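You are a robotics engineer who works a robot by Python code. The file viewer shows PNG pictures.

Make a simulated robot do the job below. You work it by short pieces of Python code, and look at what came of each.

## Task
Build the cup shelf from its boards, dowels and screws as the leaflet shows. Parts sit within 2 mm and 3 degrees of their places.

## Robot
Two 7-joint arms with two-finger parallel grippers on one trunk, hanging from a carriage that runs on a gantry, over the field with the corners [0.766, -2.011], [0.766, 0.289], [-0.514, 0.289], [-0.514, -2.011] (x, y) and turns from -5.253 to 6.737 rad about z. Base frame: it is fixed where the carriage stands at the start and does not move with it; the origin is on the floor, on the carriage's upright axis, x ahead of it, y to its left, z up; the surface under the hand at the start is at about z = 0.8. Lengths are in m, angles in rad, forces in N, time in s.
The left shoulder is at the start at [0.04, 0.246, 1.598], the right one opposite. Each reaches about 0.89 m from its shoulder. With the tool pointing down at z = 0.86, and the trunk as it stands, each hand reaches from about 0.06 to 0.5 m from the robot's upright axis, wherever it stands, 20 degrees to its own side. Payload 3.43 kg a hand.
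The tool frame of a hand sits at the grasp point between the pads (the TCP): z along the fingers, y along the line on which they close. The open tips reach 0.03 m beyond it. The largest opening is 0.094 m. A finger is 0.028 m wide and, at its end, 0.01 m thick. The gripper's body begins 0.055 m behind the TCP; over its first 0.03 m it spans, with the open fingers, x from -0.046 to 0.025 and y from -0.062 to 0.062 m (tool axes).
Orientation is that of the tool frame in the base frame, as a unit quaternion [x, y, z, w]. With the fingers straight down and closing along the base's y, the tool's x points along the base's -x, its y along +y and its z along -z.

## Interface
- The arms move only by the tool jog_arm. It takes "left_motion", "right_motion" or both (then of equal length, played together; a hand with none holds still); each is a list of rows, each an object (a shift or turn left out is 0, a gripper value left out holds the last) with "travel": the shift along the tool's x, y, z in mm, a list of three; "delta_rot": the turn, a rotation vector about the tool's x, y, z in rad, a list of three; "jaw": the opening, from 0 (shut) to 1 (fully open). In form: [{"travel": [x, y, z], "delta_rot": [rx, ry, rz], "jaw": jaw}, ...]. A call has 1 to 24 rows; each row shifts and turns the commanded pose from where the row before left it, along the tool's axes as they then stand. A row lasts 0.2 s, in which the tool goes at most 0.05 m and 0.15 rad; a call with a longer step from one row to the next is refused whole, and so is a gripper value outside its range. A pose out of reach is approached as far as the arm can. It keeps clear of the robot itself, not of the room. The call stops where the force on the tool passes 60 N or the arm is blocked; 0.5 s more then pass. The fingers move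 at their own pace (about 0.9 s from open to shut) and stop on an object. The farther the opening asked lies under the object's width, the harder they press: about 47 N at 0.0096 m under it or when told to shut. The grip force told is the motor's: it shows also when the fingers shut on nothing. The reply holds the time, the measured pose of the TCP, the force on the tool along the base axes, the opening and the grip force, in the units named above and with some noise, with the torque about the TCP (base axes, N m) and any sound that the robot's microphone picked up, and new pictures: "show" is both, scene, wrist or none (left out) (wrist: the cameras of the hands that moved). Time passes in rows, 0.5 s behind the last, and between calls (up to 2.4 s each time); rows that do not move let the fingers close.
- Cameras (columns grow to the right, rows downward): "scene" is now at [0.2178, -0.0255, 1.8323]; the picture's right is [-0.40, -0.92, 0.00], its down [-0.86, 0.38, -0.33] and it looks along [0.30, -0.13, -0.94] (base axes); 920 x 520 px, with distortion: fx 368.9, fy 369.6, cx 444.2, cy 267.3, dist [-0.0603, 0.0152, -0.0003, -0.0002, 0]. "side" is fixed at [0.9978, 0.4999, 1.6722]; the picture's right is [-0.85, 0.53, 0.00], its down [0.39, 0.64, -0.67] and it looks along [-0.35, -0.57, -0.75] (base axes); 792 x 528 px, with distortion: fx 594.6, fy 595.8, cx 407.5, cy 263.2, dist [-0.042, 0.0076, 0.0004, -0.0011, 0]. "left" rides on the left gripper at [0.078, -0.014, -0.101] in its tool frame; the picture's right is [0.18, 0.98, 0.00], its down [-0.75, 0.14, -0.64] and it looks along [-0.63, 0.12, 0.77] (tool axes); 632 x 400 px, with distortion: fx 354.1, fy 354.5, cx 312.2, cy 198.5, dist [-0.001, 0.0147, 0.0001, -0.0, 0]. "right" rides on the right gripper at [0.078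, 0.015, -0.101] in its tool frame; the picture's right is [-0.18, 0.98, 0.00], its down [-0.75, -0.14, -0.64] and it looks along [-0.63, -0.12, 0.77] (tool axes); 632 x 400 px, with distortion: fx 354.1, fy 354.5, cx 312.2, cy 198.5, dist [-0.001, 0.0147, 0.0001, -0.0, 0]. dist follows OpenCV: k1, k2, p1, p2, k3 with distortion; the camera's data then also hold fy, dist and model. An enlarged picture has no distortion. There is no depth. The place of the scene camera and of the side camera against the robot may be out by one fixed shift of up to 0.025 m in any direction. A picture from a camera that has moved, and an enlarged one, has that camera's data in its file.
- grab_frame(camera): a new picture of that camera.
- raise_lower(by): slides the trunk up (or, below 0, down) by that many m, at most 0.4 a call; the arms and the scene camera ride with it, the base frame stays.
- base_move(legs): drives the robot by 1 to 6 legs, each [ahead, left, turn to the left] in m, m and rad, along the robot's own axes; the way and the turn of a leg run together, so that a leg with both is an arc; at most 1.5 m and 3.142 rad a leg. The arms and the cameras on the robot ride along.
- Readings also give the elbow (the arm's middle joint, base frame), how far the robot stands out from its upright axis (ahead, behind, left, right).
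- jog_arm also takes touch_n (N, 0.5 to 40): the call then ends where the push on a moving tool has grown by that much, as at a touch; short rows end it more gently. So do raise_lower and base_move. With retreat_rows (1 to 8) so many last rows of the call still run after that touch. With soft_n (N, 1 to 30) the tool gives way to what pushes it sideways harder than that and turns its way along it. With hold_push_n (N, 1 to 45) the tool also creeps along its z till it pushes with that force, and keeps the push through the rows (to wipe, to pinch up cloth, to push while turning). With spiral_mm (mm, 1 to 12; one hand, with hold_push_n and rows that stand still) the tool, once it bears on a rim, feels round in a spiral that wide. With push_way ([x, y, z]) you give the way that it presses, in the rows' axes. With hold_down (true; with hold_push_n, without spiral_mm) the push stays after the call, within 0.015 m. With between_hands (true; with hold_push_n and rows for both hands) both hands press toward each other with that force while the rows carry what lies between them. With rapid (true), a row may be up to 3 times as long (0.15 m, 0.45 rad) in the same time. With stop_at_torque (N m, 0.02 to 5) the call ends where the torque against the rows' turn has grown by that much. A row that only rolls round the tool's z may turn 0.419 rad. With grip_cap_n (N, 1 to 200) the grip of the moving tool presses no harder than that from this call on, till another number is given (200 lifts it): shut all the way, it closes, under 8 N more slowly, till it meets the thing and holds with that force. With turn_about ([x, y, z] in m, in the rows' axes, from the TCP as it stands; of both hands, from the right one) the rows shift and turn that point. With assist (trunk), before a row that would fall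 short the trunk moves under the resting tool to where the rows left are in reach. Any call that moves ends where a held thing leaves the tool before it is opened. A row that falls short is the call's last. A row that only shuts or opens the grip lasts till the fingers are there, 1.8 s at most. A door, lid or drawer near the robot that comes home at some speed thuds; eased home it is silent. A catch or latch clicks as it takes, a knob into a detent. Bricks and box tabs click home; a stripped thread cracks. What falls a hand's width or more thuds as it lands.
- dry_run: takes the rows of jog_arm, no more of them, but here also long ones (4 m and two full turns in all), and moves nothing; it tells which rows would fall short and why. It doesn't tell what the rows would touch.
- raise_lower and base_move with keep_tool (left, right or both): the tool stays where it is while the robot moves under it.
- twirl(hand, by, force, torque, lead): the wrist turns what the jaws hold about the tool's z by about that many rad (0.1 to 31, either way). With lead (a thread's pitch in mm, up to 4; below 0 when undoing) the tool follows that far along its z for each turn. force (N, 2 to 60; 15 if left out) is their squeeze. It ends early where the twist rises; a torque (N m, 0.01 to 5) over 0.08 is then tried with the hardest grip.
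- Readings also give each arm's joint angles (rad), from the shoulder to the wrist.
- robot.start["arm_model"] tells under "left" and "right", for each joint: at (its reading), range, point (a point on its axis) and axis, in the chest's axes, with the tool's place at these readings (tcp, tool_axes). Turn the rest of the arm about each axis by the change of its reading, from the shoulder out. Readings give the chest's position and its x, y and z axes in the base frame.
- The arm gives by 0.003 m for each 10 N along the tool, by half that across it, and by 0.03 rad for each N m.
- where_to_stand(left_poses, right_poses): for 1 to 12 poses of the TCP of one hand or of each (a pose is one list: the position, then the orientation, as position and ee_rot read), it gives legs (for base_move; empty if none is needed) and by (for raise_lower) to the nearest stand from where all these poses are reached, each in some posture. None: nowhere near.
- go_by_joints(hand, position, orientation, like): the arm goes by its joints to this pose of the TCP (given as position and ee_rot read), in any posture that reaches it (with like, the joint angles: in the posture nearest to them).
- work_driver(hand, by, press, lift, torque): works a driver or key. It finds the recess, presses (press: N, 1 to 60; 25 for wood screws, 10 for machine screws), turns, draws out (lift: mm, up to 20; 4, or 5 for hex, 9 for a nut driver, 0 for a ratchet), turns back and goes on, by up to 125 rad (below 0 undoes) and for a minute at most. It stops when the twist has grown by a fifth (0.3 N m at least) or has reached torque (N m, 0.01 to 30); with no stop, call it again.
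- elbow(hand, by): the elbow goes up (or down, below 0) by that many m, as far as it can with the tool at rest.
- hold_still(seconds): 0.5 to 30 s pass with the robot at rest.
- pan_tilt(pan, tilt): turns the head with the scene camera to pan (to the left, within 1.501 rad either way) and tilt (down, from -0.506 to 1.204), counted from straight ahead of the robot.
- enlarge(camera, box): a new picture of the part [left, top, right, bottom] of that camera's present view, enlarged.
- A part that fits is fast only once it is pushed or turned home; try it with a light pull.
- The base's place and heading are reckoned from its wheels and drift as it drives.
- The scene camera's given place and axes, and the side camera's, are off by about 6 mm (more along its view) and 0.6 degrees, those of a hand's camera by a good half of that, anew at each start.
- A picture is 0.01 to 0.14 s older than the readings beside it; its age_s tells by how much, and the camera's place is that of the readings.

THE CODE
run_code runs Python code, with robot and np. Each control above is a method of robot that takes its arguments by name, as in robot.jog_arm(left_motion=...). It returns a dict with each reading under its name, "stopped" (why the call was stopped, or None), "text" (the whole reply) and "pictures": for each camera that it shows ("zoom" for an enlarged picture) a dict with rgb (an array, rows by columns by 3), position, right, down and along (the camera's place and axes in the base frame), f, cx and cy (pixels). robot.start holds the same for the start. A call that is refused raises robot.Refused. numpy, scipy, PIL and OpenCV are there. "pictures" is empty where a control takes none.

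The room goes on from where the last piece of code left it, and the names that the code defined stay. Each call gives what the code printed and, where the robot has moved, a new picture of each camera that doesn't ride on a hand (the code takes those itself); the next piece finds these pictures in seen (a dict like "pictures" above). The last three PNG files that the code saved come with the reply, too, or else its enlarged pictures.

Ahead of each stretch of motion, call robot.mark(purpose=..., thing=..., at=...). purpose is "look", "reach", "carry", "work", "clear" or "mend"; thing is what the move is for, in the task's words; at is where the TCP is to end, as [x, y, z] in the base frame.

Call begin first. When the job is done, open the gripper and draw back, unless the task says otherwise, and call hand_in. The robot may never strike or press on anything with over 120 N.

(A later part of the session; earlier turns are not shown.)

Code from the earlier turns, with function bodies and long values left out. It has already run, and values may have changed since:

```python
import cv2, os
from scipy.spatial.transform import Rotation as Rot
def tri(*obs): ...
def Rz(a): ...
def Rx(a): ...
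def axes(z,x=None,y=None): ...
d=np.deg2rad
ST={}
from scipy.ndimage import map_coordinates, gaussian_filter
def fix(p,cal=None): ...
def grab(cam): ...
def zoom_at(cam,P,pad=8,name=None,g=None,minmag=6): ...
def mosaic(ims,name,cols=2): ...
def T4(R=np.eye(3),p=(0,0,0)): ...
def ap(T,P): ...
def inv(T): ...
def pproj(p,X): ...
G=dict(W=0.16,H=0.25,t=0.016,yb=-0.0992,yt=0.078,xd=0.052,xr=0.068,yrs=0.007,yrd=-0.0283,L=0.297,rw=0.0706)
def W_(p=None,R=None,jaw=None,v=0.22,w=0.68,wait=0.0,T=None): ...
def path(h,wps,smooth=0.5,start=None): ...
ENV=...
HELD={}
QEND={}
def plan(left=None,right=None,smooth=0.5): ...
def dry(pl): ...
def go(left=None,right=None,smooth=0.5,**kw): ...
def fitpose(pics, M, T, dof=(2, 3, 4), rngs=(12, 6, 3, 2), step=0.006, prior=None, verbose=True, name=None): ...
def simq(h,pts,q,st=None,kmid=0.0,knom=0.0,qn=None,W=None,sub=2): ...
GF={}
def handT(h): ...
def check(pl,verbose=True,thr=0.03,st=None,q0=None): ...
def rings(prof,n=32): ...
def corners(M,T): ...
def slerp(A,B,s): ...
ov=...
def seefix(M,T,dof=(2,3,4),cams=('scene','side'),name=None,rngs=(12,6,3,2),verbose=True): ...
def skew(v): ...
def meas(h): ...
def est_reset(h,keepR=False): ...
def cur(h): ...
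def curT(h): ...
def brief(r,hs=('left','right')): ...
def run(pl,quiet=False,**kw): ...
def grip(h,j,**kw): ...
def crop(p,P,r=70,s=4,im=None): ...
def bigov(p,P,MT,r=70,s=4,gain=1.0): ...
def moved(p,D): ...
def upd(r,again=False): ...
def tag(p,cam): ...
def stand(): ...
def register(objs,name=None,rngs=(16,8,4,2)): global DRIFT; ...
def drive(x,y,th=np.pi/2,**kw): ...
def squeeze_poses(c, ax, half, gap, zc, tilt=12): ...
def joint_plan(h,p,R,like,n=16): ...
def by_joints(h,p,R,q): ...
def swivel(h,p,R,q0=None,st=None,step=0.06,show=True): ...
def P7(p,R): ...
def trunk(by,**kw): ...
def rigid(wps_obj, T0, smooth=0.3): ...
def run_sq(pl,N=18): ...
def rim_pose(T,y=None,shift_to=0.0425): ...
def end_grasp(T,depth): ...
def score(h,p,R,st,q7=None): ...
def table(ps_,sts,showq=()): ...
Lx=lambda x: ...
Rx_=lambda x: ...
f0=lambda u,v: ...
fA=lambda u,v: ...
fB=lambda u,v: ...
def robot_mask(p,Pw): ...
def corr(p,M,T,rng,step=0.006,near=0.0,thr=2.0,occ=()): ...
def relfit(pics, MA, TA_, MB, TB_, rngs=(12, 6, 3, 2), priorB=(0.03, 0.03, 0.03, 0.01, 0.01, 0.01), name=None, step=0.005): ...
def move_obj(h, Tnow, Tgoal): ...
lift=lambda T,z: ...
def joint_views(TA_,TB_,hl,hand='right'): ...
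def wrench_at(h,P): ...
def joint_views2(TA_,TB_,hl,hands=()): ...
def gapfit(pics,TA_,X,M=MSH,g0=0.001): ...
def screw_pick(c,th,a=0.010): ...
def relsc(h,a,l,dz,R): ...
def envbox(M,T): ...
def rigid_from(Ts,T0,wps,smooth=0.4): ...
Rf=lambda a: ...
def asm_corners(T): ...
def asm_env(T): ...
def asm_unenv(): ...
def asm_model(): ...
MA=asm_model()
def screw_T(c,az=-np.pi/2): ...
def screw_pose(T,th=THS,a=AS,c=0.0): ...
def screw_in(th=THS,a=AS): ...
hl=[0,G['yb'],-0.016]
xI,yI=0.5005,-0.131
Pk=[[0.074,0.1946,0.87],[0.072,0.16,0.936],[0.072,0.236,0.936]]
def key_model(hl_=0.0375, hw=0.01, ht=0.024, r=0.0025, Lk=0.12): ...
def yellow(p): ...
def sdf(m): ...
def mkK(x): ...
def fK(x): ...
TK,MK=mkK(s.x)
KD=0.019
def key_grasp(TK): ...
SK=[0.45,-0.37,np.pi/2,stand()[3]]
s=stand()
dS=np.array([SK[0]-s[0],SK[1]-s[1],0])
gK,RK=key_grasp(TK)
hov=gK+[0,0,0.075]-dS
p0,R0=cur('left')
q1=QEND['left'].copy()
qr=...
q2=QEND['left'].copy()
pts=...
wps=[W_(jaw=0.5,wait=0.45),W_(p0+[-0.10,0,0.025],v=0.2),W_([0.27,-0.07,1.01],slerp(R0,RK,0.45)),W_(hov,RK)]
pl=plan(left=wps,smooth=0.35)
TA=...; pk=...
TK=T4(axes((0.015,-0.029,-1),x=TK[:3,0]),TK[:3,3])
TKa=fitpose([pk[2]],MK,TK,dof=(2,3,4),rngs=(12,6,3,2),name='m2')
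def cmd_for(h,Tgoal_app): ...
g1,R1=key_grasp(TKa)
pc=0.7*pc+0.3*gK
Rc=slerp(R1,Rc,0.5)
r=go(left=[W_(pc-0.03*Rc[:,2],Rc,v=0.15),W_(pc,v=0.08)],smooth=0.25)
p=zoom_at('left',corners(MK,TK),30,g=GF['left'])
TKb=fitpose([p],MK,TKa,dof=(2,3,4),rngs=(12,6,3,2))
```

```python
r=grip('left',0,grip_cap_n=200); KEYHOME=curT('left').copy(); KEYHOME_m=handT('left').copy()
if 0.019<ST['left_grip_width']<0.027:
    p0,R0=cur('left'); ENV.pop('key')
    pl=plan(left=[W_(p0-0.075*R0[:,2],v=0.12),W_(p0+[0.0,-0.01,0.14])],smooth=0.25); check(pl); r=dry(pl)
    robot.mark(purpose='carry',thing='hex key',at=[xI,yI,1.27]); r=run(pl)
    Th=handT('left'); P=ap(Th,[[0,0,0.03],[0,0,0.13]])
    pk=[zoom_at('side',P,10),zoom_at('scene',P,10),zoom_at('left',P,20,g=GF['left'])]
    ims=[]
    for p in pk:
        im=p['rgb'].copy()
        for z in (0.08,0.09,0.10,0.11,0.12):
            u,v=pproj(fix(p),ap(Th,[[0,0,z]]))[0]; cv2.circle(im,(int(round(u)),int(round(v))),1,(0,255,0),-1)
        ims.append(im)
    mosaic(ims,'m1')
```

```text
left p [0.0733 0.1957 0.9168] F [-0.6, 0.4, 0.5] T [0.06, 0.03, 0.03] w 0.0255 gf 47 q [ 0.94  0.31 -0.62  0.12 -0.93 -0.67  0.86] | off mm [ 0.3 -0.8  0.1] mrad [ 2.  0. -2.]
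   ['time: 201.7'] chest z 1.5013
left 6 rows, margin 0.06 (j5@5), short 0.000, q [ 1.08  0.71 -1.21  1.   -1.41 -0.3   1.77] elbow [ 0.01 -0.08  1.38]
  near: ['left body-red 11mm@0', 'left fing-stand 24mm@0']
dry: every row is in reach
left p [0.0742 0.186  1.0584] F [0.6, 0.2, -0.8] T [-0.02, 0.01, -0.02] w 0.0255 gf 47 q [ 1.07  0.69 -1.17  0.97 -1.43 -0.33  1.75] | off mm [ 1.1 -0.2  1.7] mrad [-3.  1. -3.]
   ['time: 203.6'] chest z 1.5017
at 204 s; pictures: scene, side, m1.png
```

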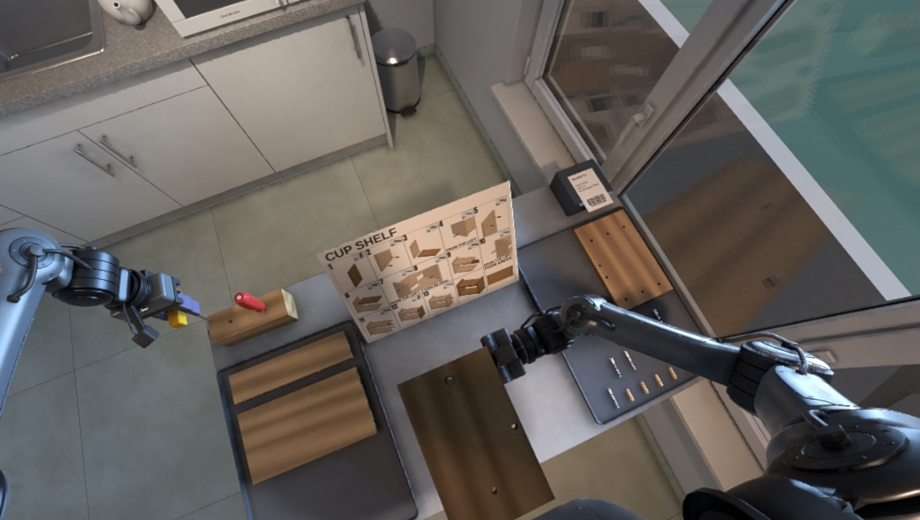

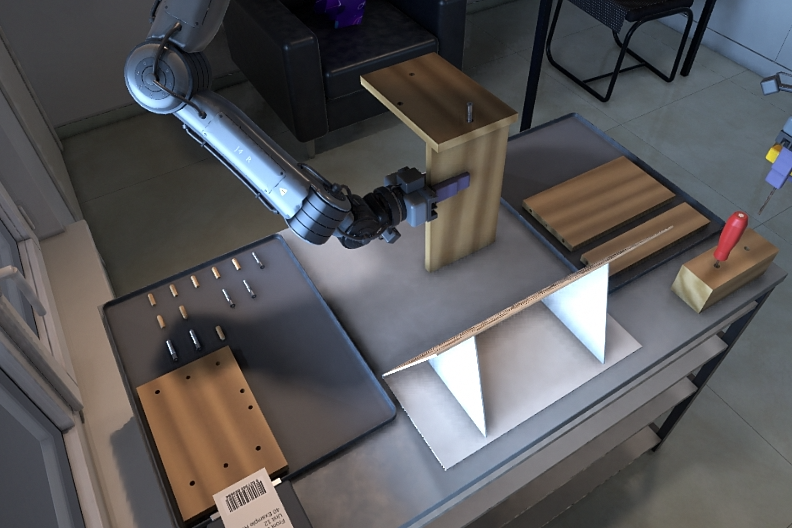

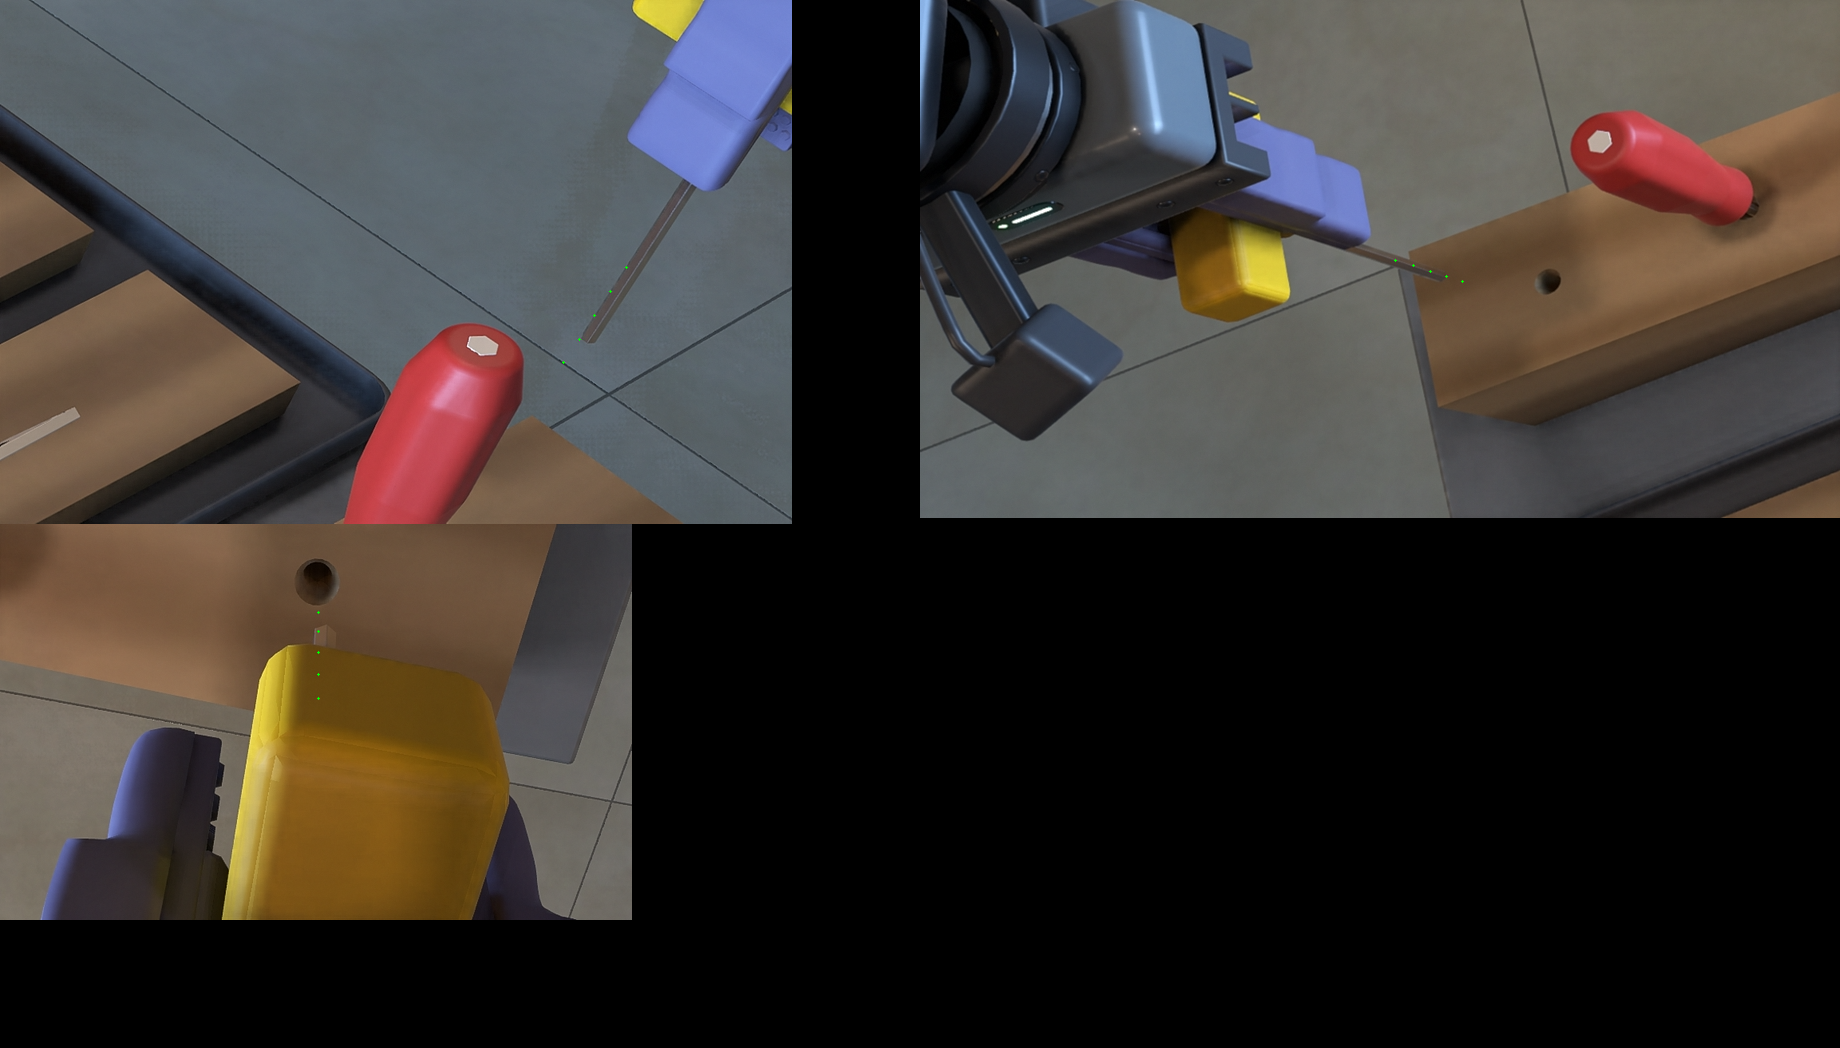

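```python
X,err=tri((fix(pk[0]),(588,338)),(fix(pk[1]),(522.5,278)),(fix(pk[2]),(325,109))); KT=ap(inv(Th),X); print(KT,err)
HELD['left']=np.array([[0,0,z] for z in np.arange(0.03,0.111,0.01)]+[[s*0.0375,0,0] for s in(-1,1)])
SD=[0.56,-0.59]
r=drive(SD[0],SD[1],keep_tool='right')
TA=seefix(MA,TA,dof=range(6)); asm_env(TA)
def head_model(): return dict(boxes=[],lines=[],holes=[((0,0,-0.025),0.005,2,-1)],step=0.0008,wood=False)
def see_head(TA_,hl_,depth=0.019,name='m1',cams=('side','scene'),show=True):
    # centre of the screw's head from the dark hex socket in two cameras
    n=-TA_[:3,2] if TA_[2,2]<0 else TA_[:3,2]; H0=ap(TA_,hl_)+n*(0.05-depth); ps=[fix(zoom_at(c,[H0],5)) for c in cams]; obs=[];ims=[]
    for p in ps:
        uv=pproj(p,H0[None])[0]; g=p['rgb'].astype(float).mean(2); s=p['f']/np.linalg.norm(H0-p['position'])*0.001
        v=p['position']-H0; v/=np.linalg.norm(v); a=np.linspace(0,2*np.pi,24,endpoint=False); E=axes(n,x=(1,0,0))
        ring=lambda r_: pproj(p,H0+r_*(np.cos(a)[:,None]*E[:,0]+np.sin(a)[:,None]*E[:,1]))-uv
        sm=cv2.GaussianBlur(g,(0,0),0.7); rr={k:ring(k*0.001) for k in (0.6,1.4,2.9,3.7,4.4,5.8)}
        du,dv=np.meshgrid(np.arange(-4*s,4*s,0.5),np.arange(-4*s,4*s,0.5)); C=np.c_[du.ravel(),dv.ravel()]+uv
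        S={k:map_coordinates(sm,(C[:,None]+o[None]).reshape(-1,2).T[::-1],order=1).reshape(len(C),-1) for k,o in rr.items()}
        face=np.c_[S[2.9],S[3.7],S[4.4]]; fm=face.mean(1,keepdims=True)
        sc=np.minimum(np.abs(S[1.4]-fm),25).mean(1)+np.minimum(np.abs(S[5.8]-fm),15).mean(1)-2.5*np.abs(face-fm).mean(1)
        c=C[sc.argmax()]; obs.append((p,c))
    X,err=tri(*obs)
    if show:
        Th_=T4(axes(-n,x=(1,0,0)),X-n*0.025); mosaic([bigov(p,[X],[(head_model(),Th_)],r=70,s=4,gain=1.3) for p in ps],name,2)
    print('head',X,'err mm %.2f'%(err*1000),'from hole mm',np.round(1000*(X-ap(TA_,hl_)),1)); return X
HD=see_head(TA,hl)
```

```text
[-0.0006  0.0018  0.1102] 0.0011305960714942888
left p [ 0.1829 -0.0328  1.0573] F [0.0, -0.1, -0.6] T [-0.04, 0.0, 0.02] w 0.0255 gf 47 q [ 1.07  0.69 -1.17  0.97 -1.43 -0.33  1.75] | off mm [0. 0. 0.] mrad [0. 0. 0.]
right p [ 0.537  -0.1278  1.0078] F [-0.4, -0.9, -0.4] T [0.22, 0.11, -0.01] w 0.0203 gf 47 q [ 0.62  0.24 -1.09  0.71 -0.86  0.95 -0.04] | off mm [0. 0. 0.] mrad [0. 0. 0.]
   ['time: 209.0'] chest z 1.4999
   stand [ 0.5624 -0.5884  1.5721  1.4999]
   scene 201 pts, median |e| 0.34 px
   side 335 pts, median |e| 0.18 px
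  pose [ 0.5009 -0.2293  1.0951] euler zyx deg [   0.08   -0.03 -178.46]
head [ 0.5021 -0.133   1.1444] err mm 0.11 from hole mm [ 1.4 -2.4 30.6]
at 209 s; pictures: scene, side, m1.png
```

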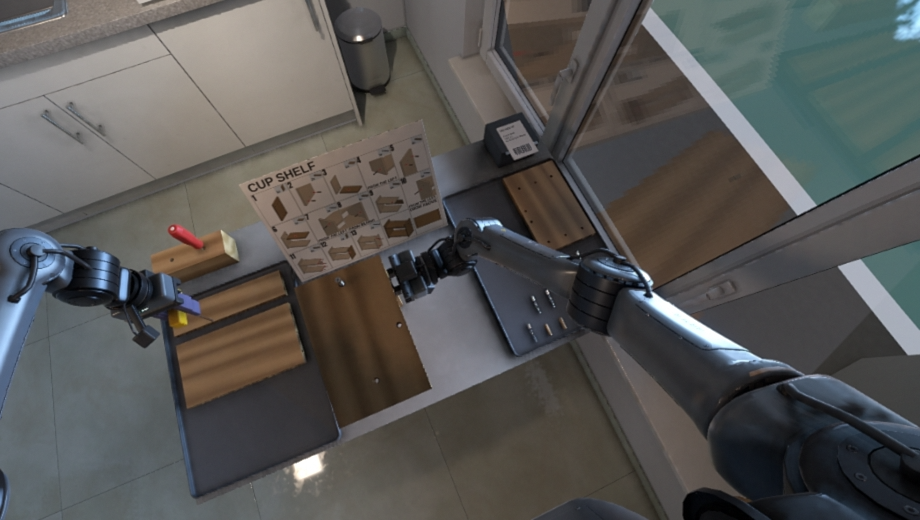

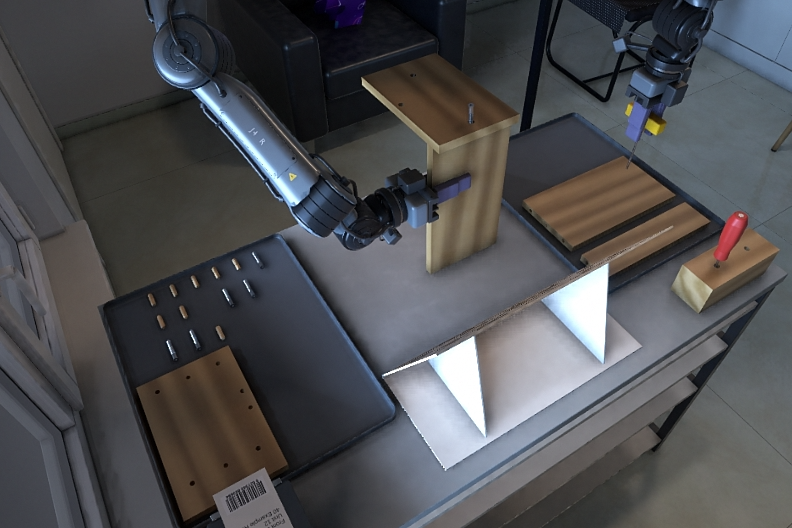

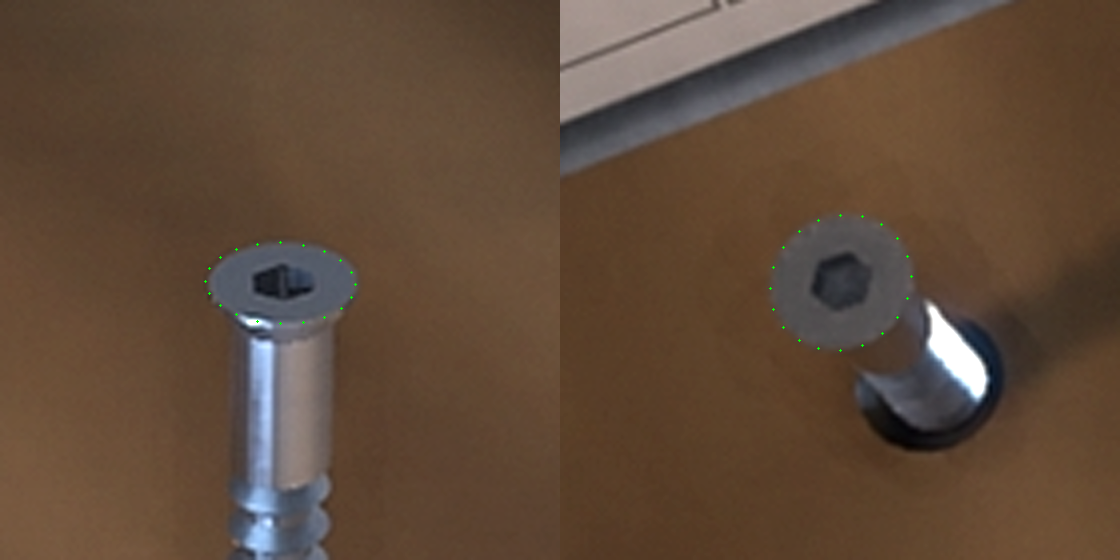

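```python
foot=ap(TA,[0,G['yb'],G['L']]); Rg=Rz(0.0)@Rx(np.pi-d(0.2)); D=T4(np.eye(3),foot-[0,0,0.0005])@T4(Rg@TA[:3,:3].T)@T4(np.eye(3),-foot); print(foot)
Tr=D@curT('right'); HD1=ap(D,HD)
p0,R0=cur('left'); Rd=axes((0,0,-1),x=(np.cos(d(160)),np.sin(d(160)),0)); tgt=HD1+[0,0,0.012]-Rd@KT
pl=plan(left=[W_([0.28,-0.07,1.22],slerp(R0,Rd,0.45)),W_(tgt+[-0.07,0,0.025],slerp(R0,Rd,0.9)),W_(tgt+[0,0,0.012],Rd,v=0.15),W_(tgt,v=0.05)],right=[W_(Tr[:3,3],Tr[:3,:3],v=0.006,w=0.03)],smooth=0.35)
rep=check(pl); r=dry(pl)
if 'every row' in r['text']:
    r=run(pl); TA=seefix(MA,D@TA,dof=range(6)); asm_env(TA)
    Th=handT('left'); P=[ap(Th,KT),HD1]; ps=[zoom_at(c,P,5) for c in ('side','scene')]+[zoom_at('left',P,20,g=GF['left'])]
    HD=see_head(TA,hl,show=False)
    MKT=dict(boxes=[],hulls=[rings([(0.0022,-0.05),(0.0022,0)],12)],wood=False,step=0.001)
    Tt=Th@T4(np.eye(3),KT); Thd=T4(axes((0,0,-1),x=(1,0,0)),HD-[0,0,0.025])
    mosaic([bigov(p,P,[(MKT,Tt),(head_model(),Thd)],r=90,s=3,gain=1.3) for p in ps],'m1',3); print('head - tip',1000*(HD-Tt[:3,3]))
```

```text
[ 0.5009 -0.1222  0.8009]
left 19 rows, margin 0.02 (j5@12), short 0.000, q [ 1.82  0.33 -1.79  1.74 -1.4   0.21  1.05] elbow [ 0.24 -0.23  1.57]
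right 19 rows, margin 0.60 (j5@0), short 0.000, q [ 0.64  0.23 -1.12  0.69 -0.82  0.97  0.03] elbow [ 0.86 -0.34  1.24]
  near: ['right fing-shA -4mm@6', 'right body-shA 11mm@0']
dry: every row is in reach
left p [ 0.5006 -0.1245  1.2672] F [-0.2, -0.4, -0.5] T [0.04, 0.03, -0.04] w 0.0255 gf 48 q [ 1.99  0.27 -2.01  1.77 -1.18  0.34  1.13] | off mm [-0.4 -0.4  0.9] mrad [-3. -0.  2.]
right p [ 0.5378 -0.1219  1.0081] F [1.2, -0.8, 0.1] T [0.27, 0.26, 0.06] w 0.0203 gf 47 q [ 0.64  0.22 -1.1   0.67 -0.87  0.97 -0.02] | off mm [ 0.7 -0.3  0.8] mrad [ 7.  2. -1.]
   ['time: 213.3'] chest z 1.4988
   scene 237 pts, median |e| 0.43 px
   side 330 pts, median |e| 0.18 px
  pose [ 0.5015 -0.2215  1.0975] euler zyx deg [   0.04   -0.02 -179.88]
head [ 0.5027 -0.1235  1.1444] err mm 0.19 from hole mm [ 1.3 -1.2 30.7]
head - tip [  1.4143  -0.3548 -12.0244]
at 213 s; pictures: scene, side, m1.png
```

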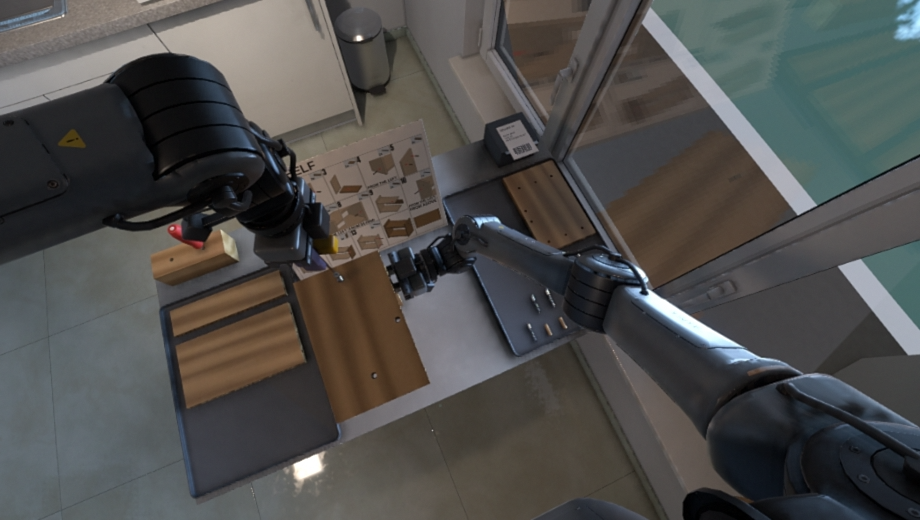

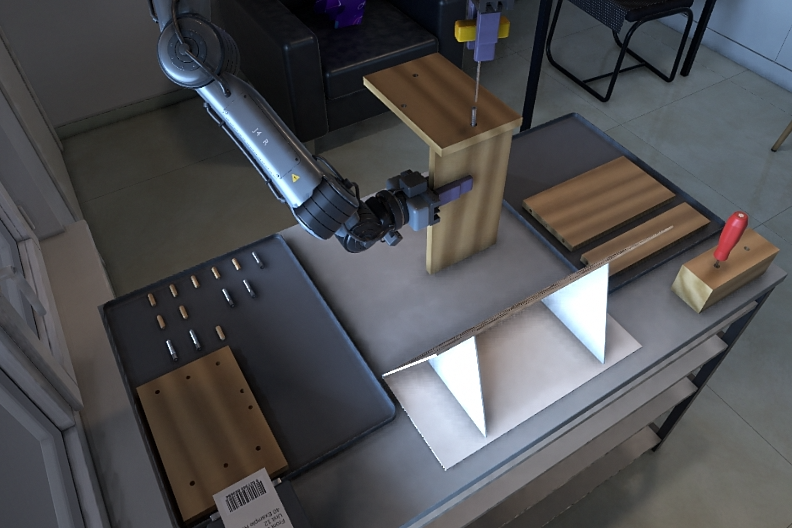

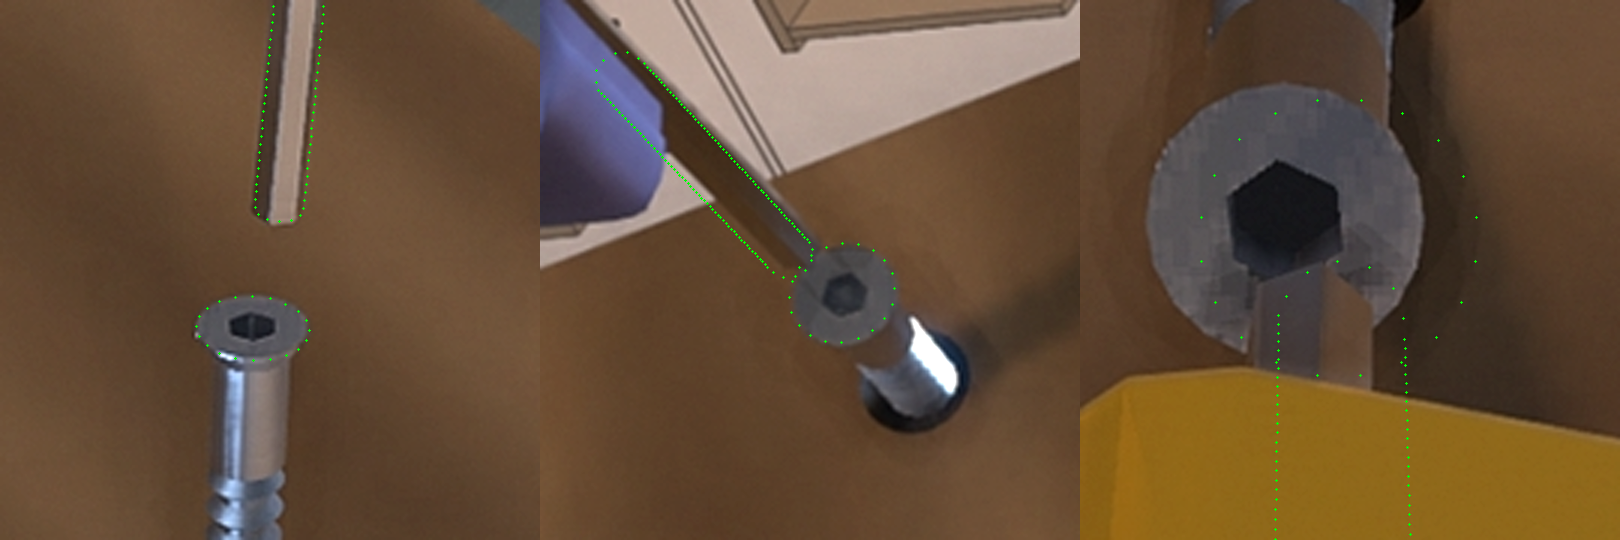

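```python
p0,R0=cur('left'); t=p0+[0.001,-0.0013,-0.007]
robot.mark(purpose='work',thing='screw',at=[float(t[0]),float(t[1]),float(t[2]-0.038)])
r=go(left=[W_(t,v=0.03)],smooth=0.15)
r=upd(robot.work_driver(hand='left',by=36,press=25,lift=5,torque=2.0)); est_reset('left'); brief(r)
TA=seefix(MA,TA,dof=range(6)); asm_env(TA); Th=handT('left'); print('tip from hole',1000*(ap(Th,KT)-ap(TA,hl)),'axis',Th[:3,2])
P=[ap(Th,KT),ap(TA,hl)]; ps=[zoom_at(c,P,5) for c in ('side','scene')]; mosaic([bigov(p,P,[(MKT,Th@T4(np.eye(3),KT))],r=130,s=2,gain=1.3) for p in ps],'m1',2)
```

```text
left p [ 0.5008 -0.1259  1.2589] F [0.1, -0.9, -0.7] T [0.0, 0.02, 0.0] w 0.0255 gf 46 q [ 1.98  0.27 -2.01  1.77 -1.17  0.32  1.13] | off mm [-0.9 -0.3 -1. ] mrad [-2.  1.  2.]
   ['time: 214.0'] chest z 1.4988
left p [ 0.5029 -0.1249  1.2506] F [-0.6, -0.4, -2.6] T [0.04, 0.03, 0.11] w 0.0251 gf 48 q [ 2.27  0.06 -2.44  1.85 -0.64  0.46 -2.43] | off mm [-0.1 -0.1 -0.9] mrad [0. 0. 0.]
right p [ 0.5375 -0.1223  1.0076] F [1.2, -0.6, -0.1] T [0.22, 0.26, 0.07] w 0.0203 gf 47 q [ 0.64  0.22 -1.1   0.67 -0.87  0.97 -0.02] | off mm [ 0.1 -0.6 -0.1] mrad [ 4.  4. -1.]
   ['time: 237.1', 'turned: 3.142', 'stopped: the bit has left its recess'] chest z 1.4987
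   scene 197 pts, median |e| 0.40 px
   side 324 pts, median |e| 0.14 px
  pose [ 0.5012 -0.2215  1.0974] euler zyx deg [  -0.03    0.01 -180.  ]
tip from hole [-0.1474 -0.4518 26.6656] axis [-0.0006  0.0207 -0.9998]
at 237 s; pictures: scene, side, m1.png
```

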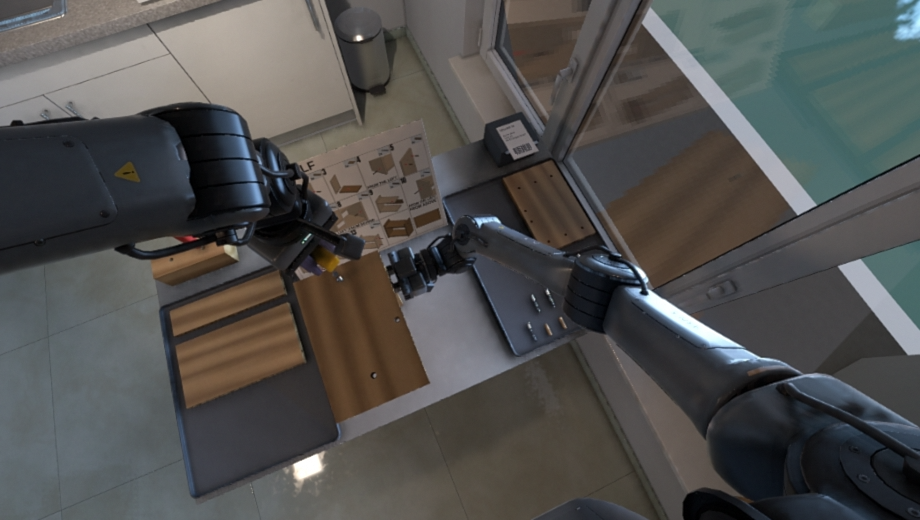

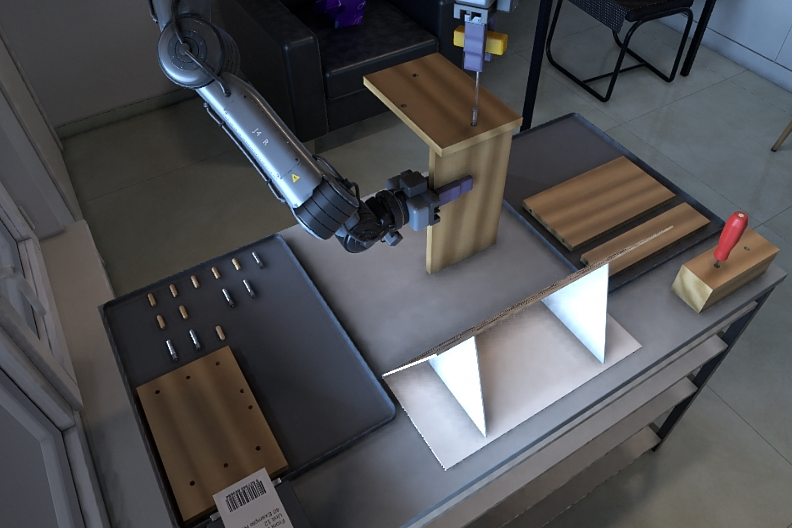

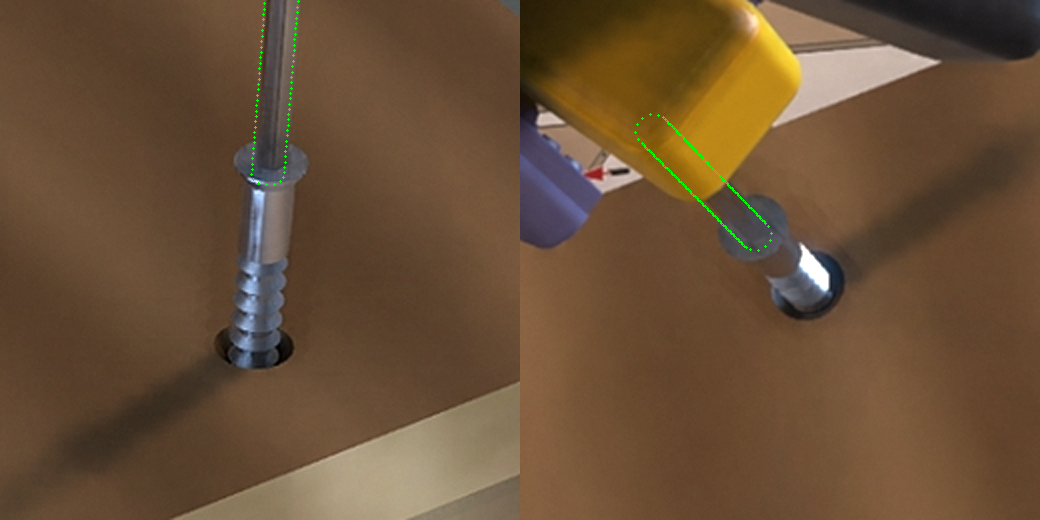

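```python
print(r['text'])
def head_height(TA_,hl_,rng=(-0.002,0.034),cam='side',show=True):
    n=-TA_[:3,2] if TA_[2,2]<0 else TA_[:3,2]; H=ap(TA_,hl_); p=fix(zoom_at(cam,[H,H+0.03*n],5)); g=cv2.GaussianBlur(p['rgb'].astype(float),(0,0),0.7)
    E=axes(n,x=(1,0,0)); a=np.linspace(0,2*np.pi,40,endpoint=False); U=np.cos(a)[:,None]*E[:,0]+np.sin(a)[:,None]*E[:,1]; best=(-1e9,)
    v=p['position']-H; side=np.cross(n,v); side/=np.linalg.norm(side); k=np.abs(U@side)>0.5
    for hh in np.arange(rng[0],rng[1],0.0002):
        for ds in np.arange(-0.0015,0.0016,0.0003):
            c=H+hh*n+ds*side; S=[np.array([map_coordinates(g[...,i],pproj(p,c+r_*U).T[::-1],order=1) for i in range(3)]).T for r_ in (0.0045,0.0056)]
            gre=lambda s: (s[:,2]-s[:,0])/(s.sum(1)+30)
            sc=np.clip(gre(S[0])-gre(S[1]),-0.05,0.15)[k].mean()+0.3*np.clip(gre(S[0]),-0.1,0.0)[k].mean()
            if sc>best[0]: best=(sc,hh,ds,c)
    print('head stands %.1f mm (side %.1f)'%(best[1]*1000,best[2]*1000))
    return best[1],bigov(p,[best[3]],[(head_model(),T4(axes(-n,x=(1,0,0)),best[3]-0.025*n))],r=90,s=3,gain=1.3)
hh,im=head_height(TA,hl); mosaic([im,zoom_at('left',P,20,g=GF['left'])],'m1')
```

```text
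time: 237.1
left_position: [0.5027, -0.1251, 1.251]
left_ee_rot: [0.878, -0.479, -0.005, -0.009]
left_wrist_force: [-0.6, -0.4, -2.6]
left_wrist_torque: [0.04, 0.03, 0.11]
left_grip_width: 0.0251
left_grip_force: 47.6
left_joint angles: [2.267, 0.056, -2.438, 1.85, -0.635, 0.457, -2.431]
left_elbow: [0.3142, -0.2742, 1.7003]
right_position: [0.5371, -0.1219, 1.0077]
right_ee_rot: [-0.701, 0.0, 0.713, 0.0]
right_wrist_force: [1.2, -0.6, -0.1]
right_wrist_torque: [0.22, 0.26, 0.07]
right_grip_width: 0.0203
right_grip_force: 46.9
right_joint angles: [0.644, 0.22, -1.1, 0.67, -0.874, 0.972, -0.019]
right_elbow: [0.8528, -0.3335, 1.2389]
trunk travel left (down, up): [-0.652, 0.129]
robot x, y, heading: [0.5623, -0.5882, 1.572]
stands out: [0.514, 0.094, 0.319, 0.373]
chest position: [0.5592, -0.5894, 1.4987]
chest axes: [[-0.0012, 1.0, -0.0004], [-1.0, -0.0012, -0.0002], [-0.0002, 0.0004, 1.0]]
head pan, tilt: [-0.414, 1.237]
turned: 3.142
stopped: the bit has left its recess
head stands 29.2 mm (side 0.3)
at 237 s; pictures: m1.png
```

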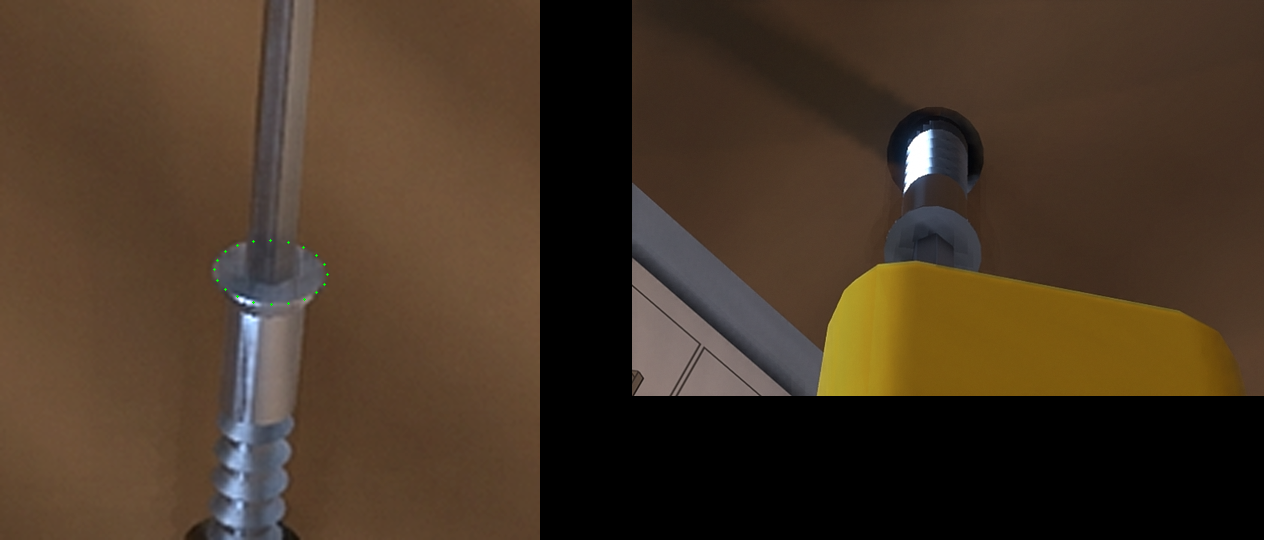

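```python
def upright(h='left',n=(0,0,-1),lift_=0.0):
    p0,R0=cur(h); Rm=meas(h)[1]; dR=Rot.from_rotvec(np.cross(Rm[:,2],n)).as_matrix(); tip=p0+R0@KT
    print('lean deg %.2f'%np.rad2deg(np.linalg.norm(np.cross(Rm[:,2],n))))
    return go(**{h:[W_(tip+dR@(p0-tip)-lift_*np.array(n),dR@R0,v=0.02,w=0.1)]},smooth=0.1,quiet=True)
def drive_screw(by,press=25,torque=2.0,TA_=None,hl_=None):
    global TA
    t0=ST['time']; r=upd(robot.work_driver(hand='left',by=by,press=press,lift=5,torque=torque)); est_reset('left'); brief(r); print('took',ST['time']-t0)
    TA=seefix(MA,TA,dof=range(6),verbose=False); asm_env(TA); Th=handT('left'); print('tip from hole',np.round(1000*(ap(Th,KT)-ap(TA,hl)),1),'axis',Th[:3,2],'work',TA[:3,3],np.round(Rot.from_matrix(TA[:3,:3]).as_euler('ZYX',degrees=True),2))
    hh,im=head_height(TA,hl); P=[ap(Th,KT),ap(TA,hl)]; mosaic([im,zoom_at('left',P,20,g=GF['left'])],'m1'); return r,hh
upright(); r,hh=drive_screw(50)
```

```text
lean deg 1.18
left p [ 0.5017 -0.1229  1.2537] F [-0.2, 1.3, -0.4] T [0.04, 0.05, -0.03] w 0.0251 gf 47 q [ 1.84  0.29 -1.86  1.71 -1.34  0.25  0.94] | off mm [0. 0. 0.] mrad [0. 0. 0.]
right p [ 0.5389 -0.1216  1.0066] F [0.8, -0.6, -0.3] T [0.19, 0.34, 0.14] w 0.0203 gf 46 q [ 0.65  0.22 -1.1   0.67 -0.88  0.98 -0.02] | off mm [ 1.5  0.2 -1.1] mrad [2. 8. 3.]
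   ['time: 300.4', 'turned: 0.0', 'stopped: the bit has found no recess'] chest z 1.4976
took 62.49999999999997
tip from hole [ 0.1 -1.7 30.2] axis [-0.0061 -0.0253 -0.9997] work [ 0.5024 -0.222   1.0976] [   0.28   -0.02 -179.99]
head stands 29.0 mm (side -0.0)
at 300 s; pictures: scene, side, m1.png
```

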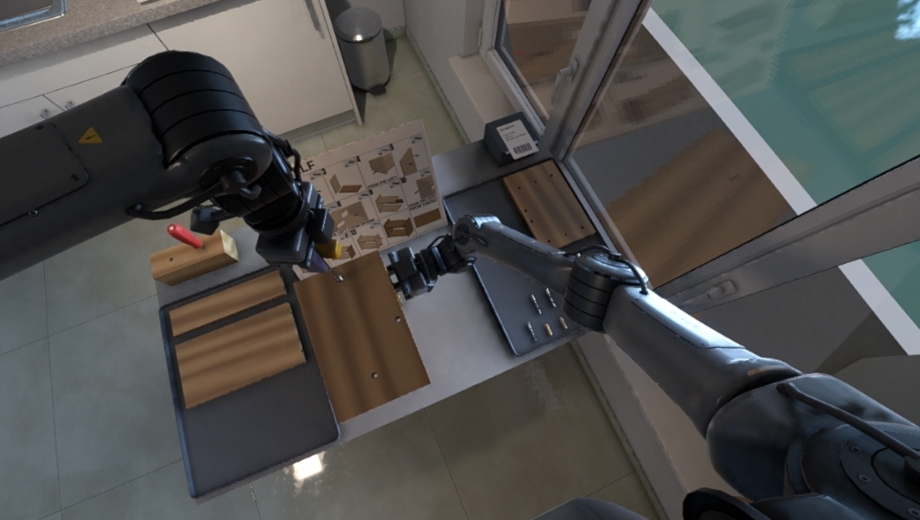

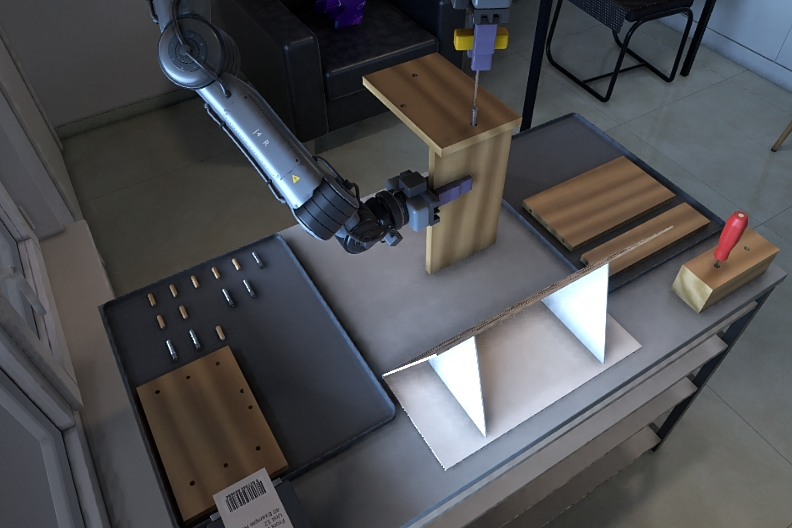

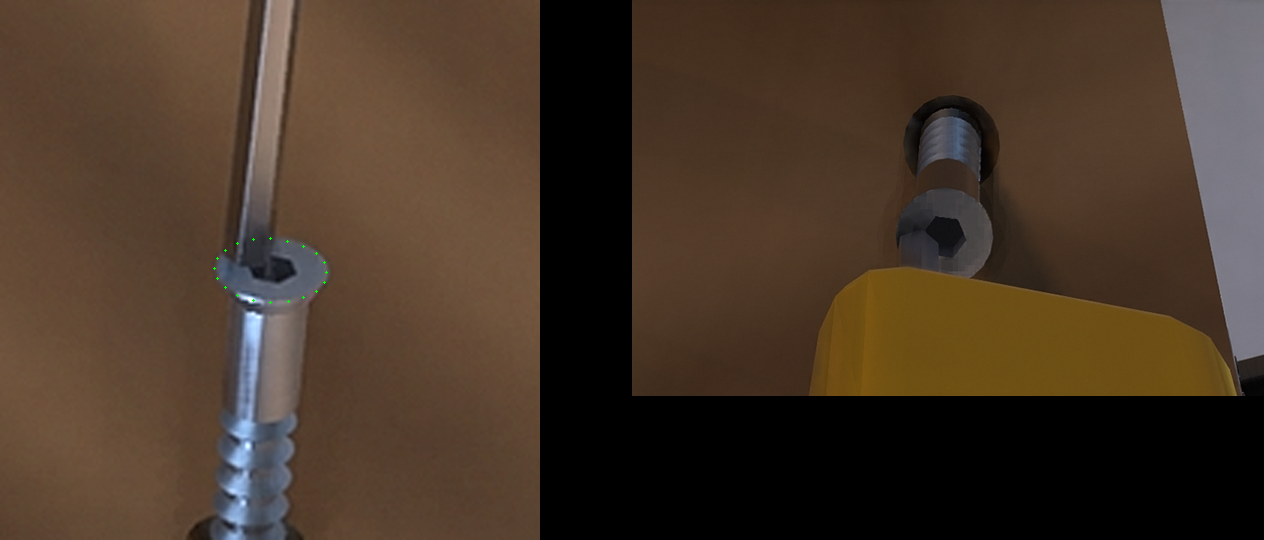

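```python
robot.mark(purpose='mend',thing='screw',at=[0.502,-0.123,1.258])
p0,R0=cur('left'); Rm=meas('left')[1]; dR=Rot.from_rotvec(np.cross(Rm[:,2],(0,0,-1))).as_matrix(); tip=p0+R0@KT
t=tip+dR@(p0-tip)+[-0.0003,0.0031,0.0048]
r=go(left=[W_(p0+[0,0,0.003],v=0.02),W_(t,dR@R0,v=0.02,w=0.1)],smooth=0.15)
def tip_views(name='m1'):
    Th=handT('left'); P=[ap(Th,KT),ap(Th,KT)-[0,0,0.005]]; ps=[fix(zoom_at(c,P,5)) for c in ('side','scene')]+[fix(zoom_at('left',P,20,g=GF['left']))]
    ims=[np.clip(crop(p,P,r_,s_)*1.3,0,255).astype(np.uint8) for p,r_,s_ in zip(ps,(50,50,150),(6,6,2))]; mosaic(ims,name,3)
    offs=[np.round(pproj(p,np.array(P)).mean(0)).astype(int)-r_ for p,r_ in zip(ps,(50,50,150))]
    return ps,[lambda u,v,o=o,s_=s_,k=k: (np.array([u-600*k,v])+0.5)/s_-0.5+o for k,(o,s_) in enumerate(zip(offs,(6,6,2)))]
ps,cv_=tip_views()
```

```text
left p [ 0.4996 -0.1216  1.2577] F [0.7, 1.0, -1.1] T [-0.01, 0.01, 0.01] w 0.0251 gf 47 q [ 1.91  0.29 -1.93  1.74 -1.26  0.28  0.97] | off mm [-0.9  1.  -0.8] mrad [-5. -2. -1.]
   ['time: 301.3'] chest z 1.4994
at 301 s; pictures: scene, side, m1.png
```

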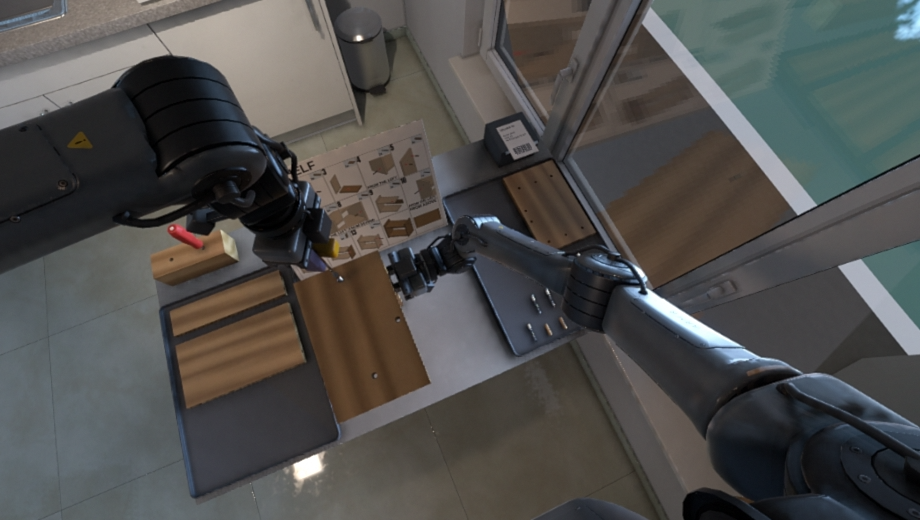

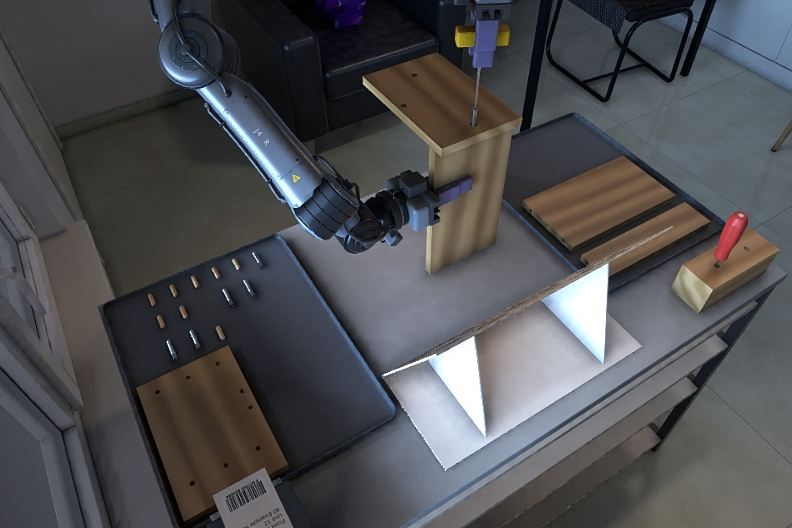

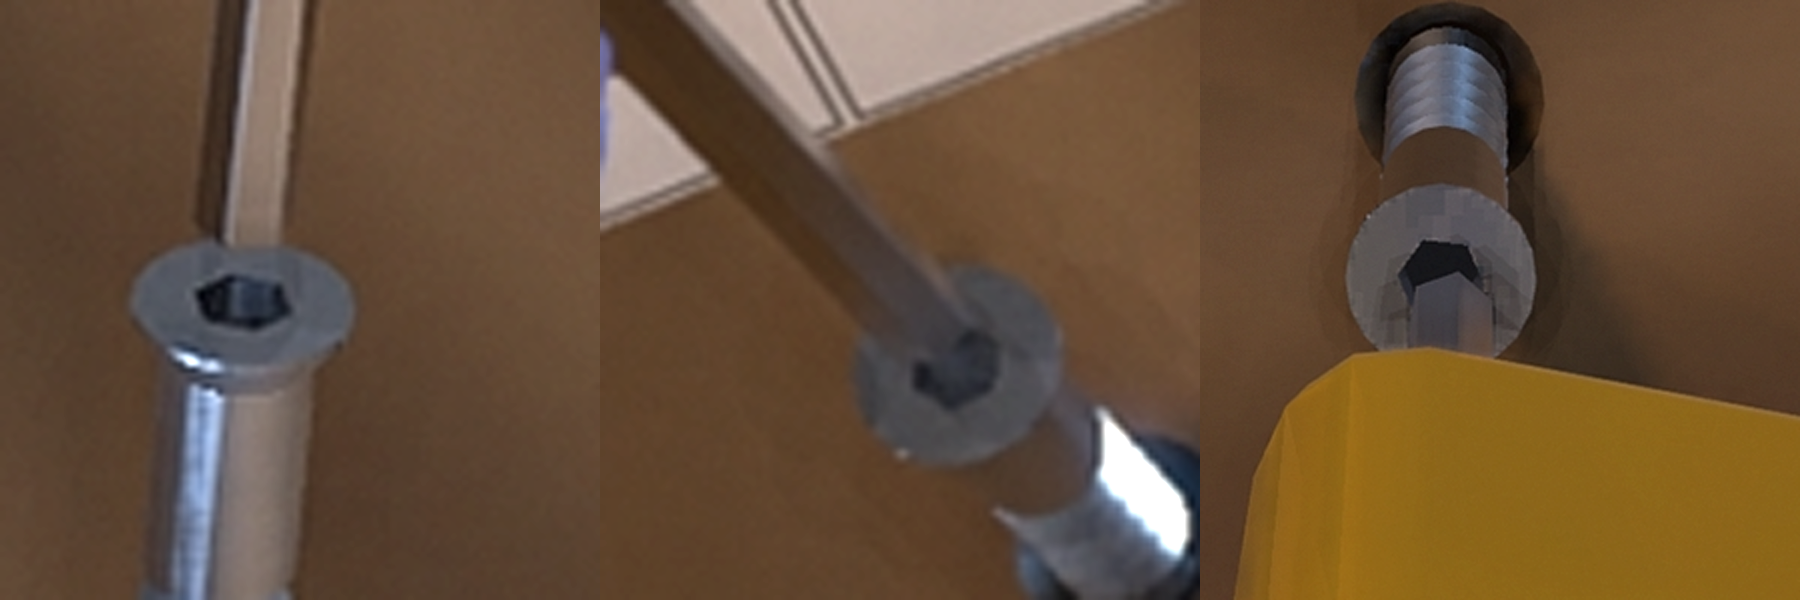

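```python
robot.mark(purpose='work',thing='screw',at=[0.501,-0.122,1.222])
r,hh=drive_screw(50)
```

```text
left p [ 0.4998 -0.1194  1.2506] F [1.7, -0.1, 1.7] T [-0.01, 0.03, 0.0] w 0.0251 gf 47 q [ 1.91  0.27 -1.95  1.72 -1.25  0.29  2.05] | off mm [0. 0. 0.] mrad [0. 0. 0.]
right p [ 0.5382 -0.1221  1.0074] F [2.0, -1.1, -0.6] T [0.23, 0.31, 0.09] w 0.0203 gf 47 q [ 0.64  0.23 -1.09  0.69 -0.88  0.96 -0.02] | off mm [ 0.8 -0.3 -0.3] mrad [4. 4. 2.]
   ['time: 364.2', 'turned: 7.679', 'stopped: the bit has found no recess'] chest z 1.4957
took 62.89999999999998
tip from hole [-2.8  3.2 26.7] axis [-0.0078 -0.0154 -0.9999] work [ 0.5021 -0.2217  1.0974] [   0.19   -0.04 -179.87]
head stands 25.6 mm (side 0.3)
at 364 s; pictures: scene, side, m1.png
```

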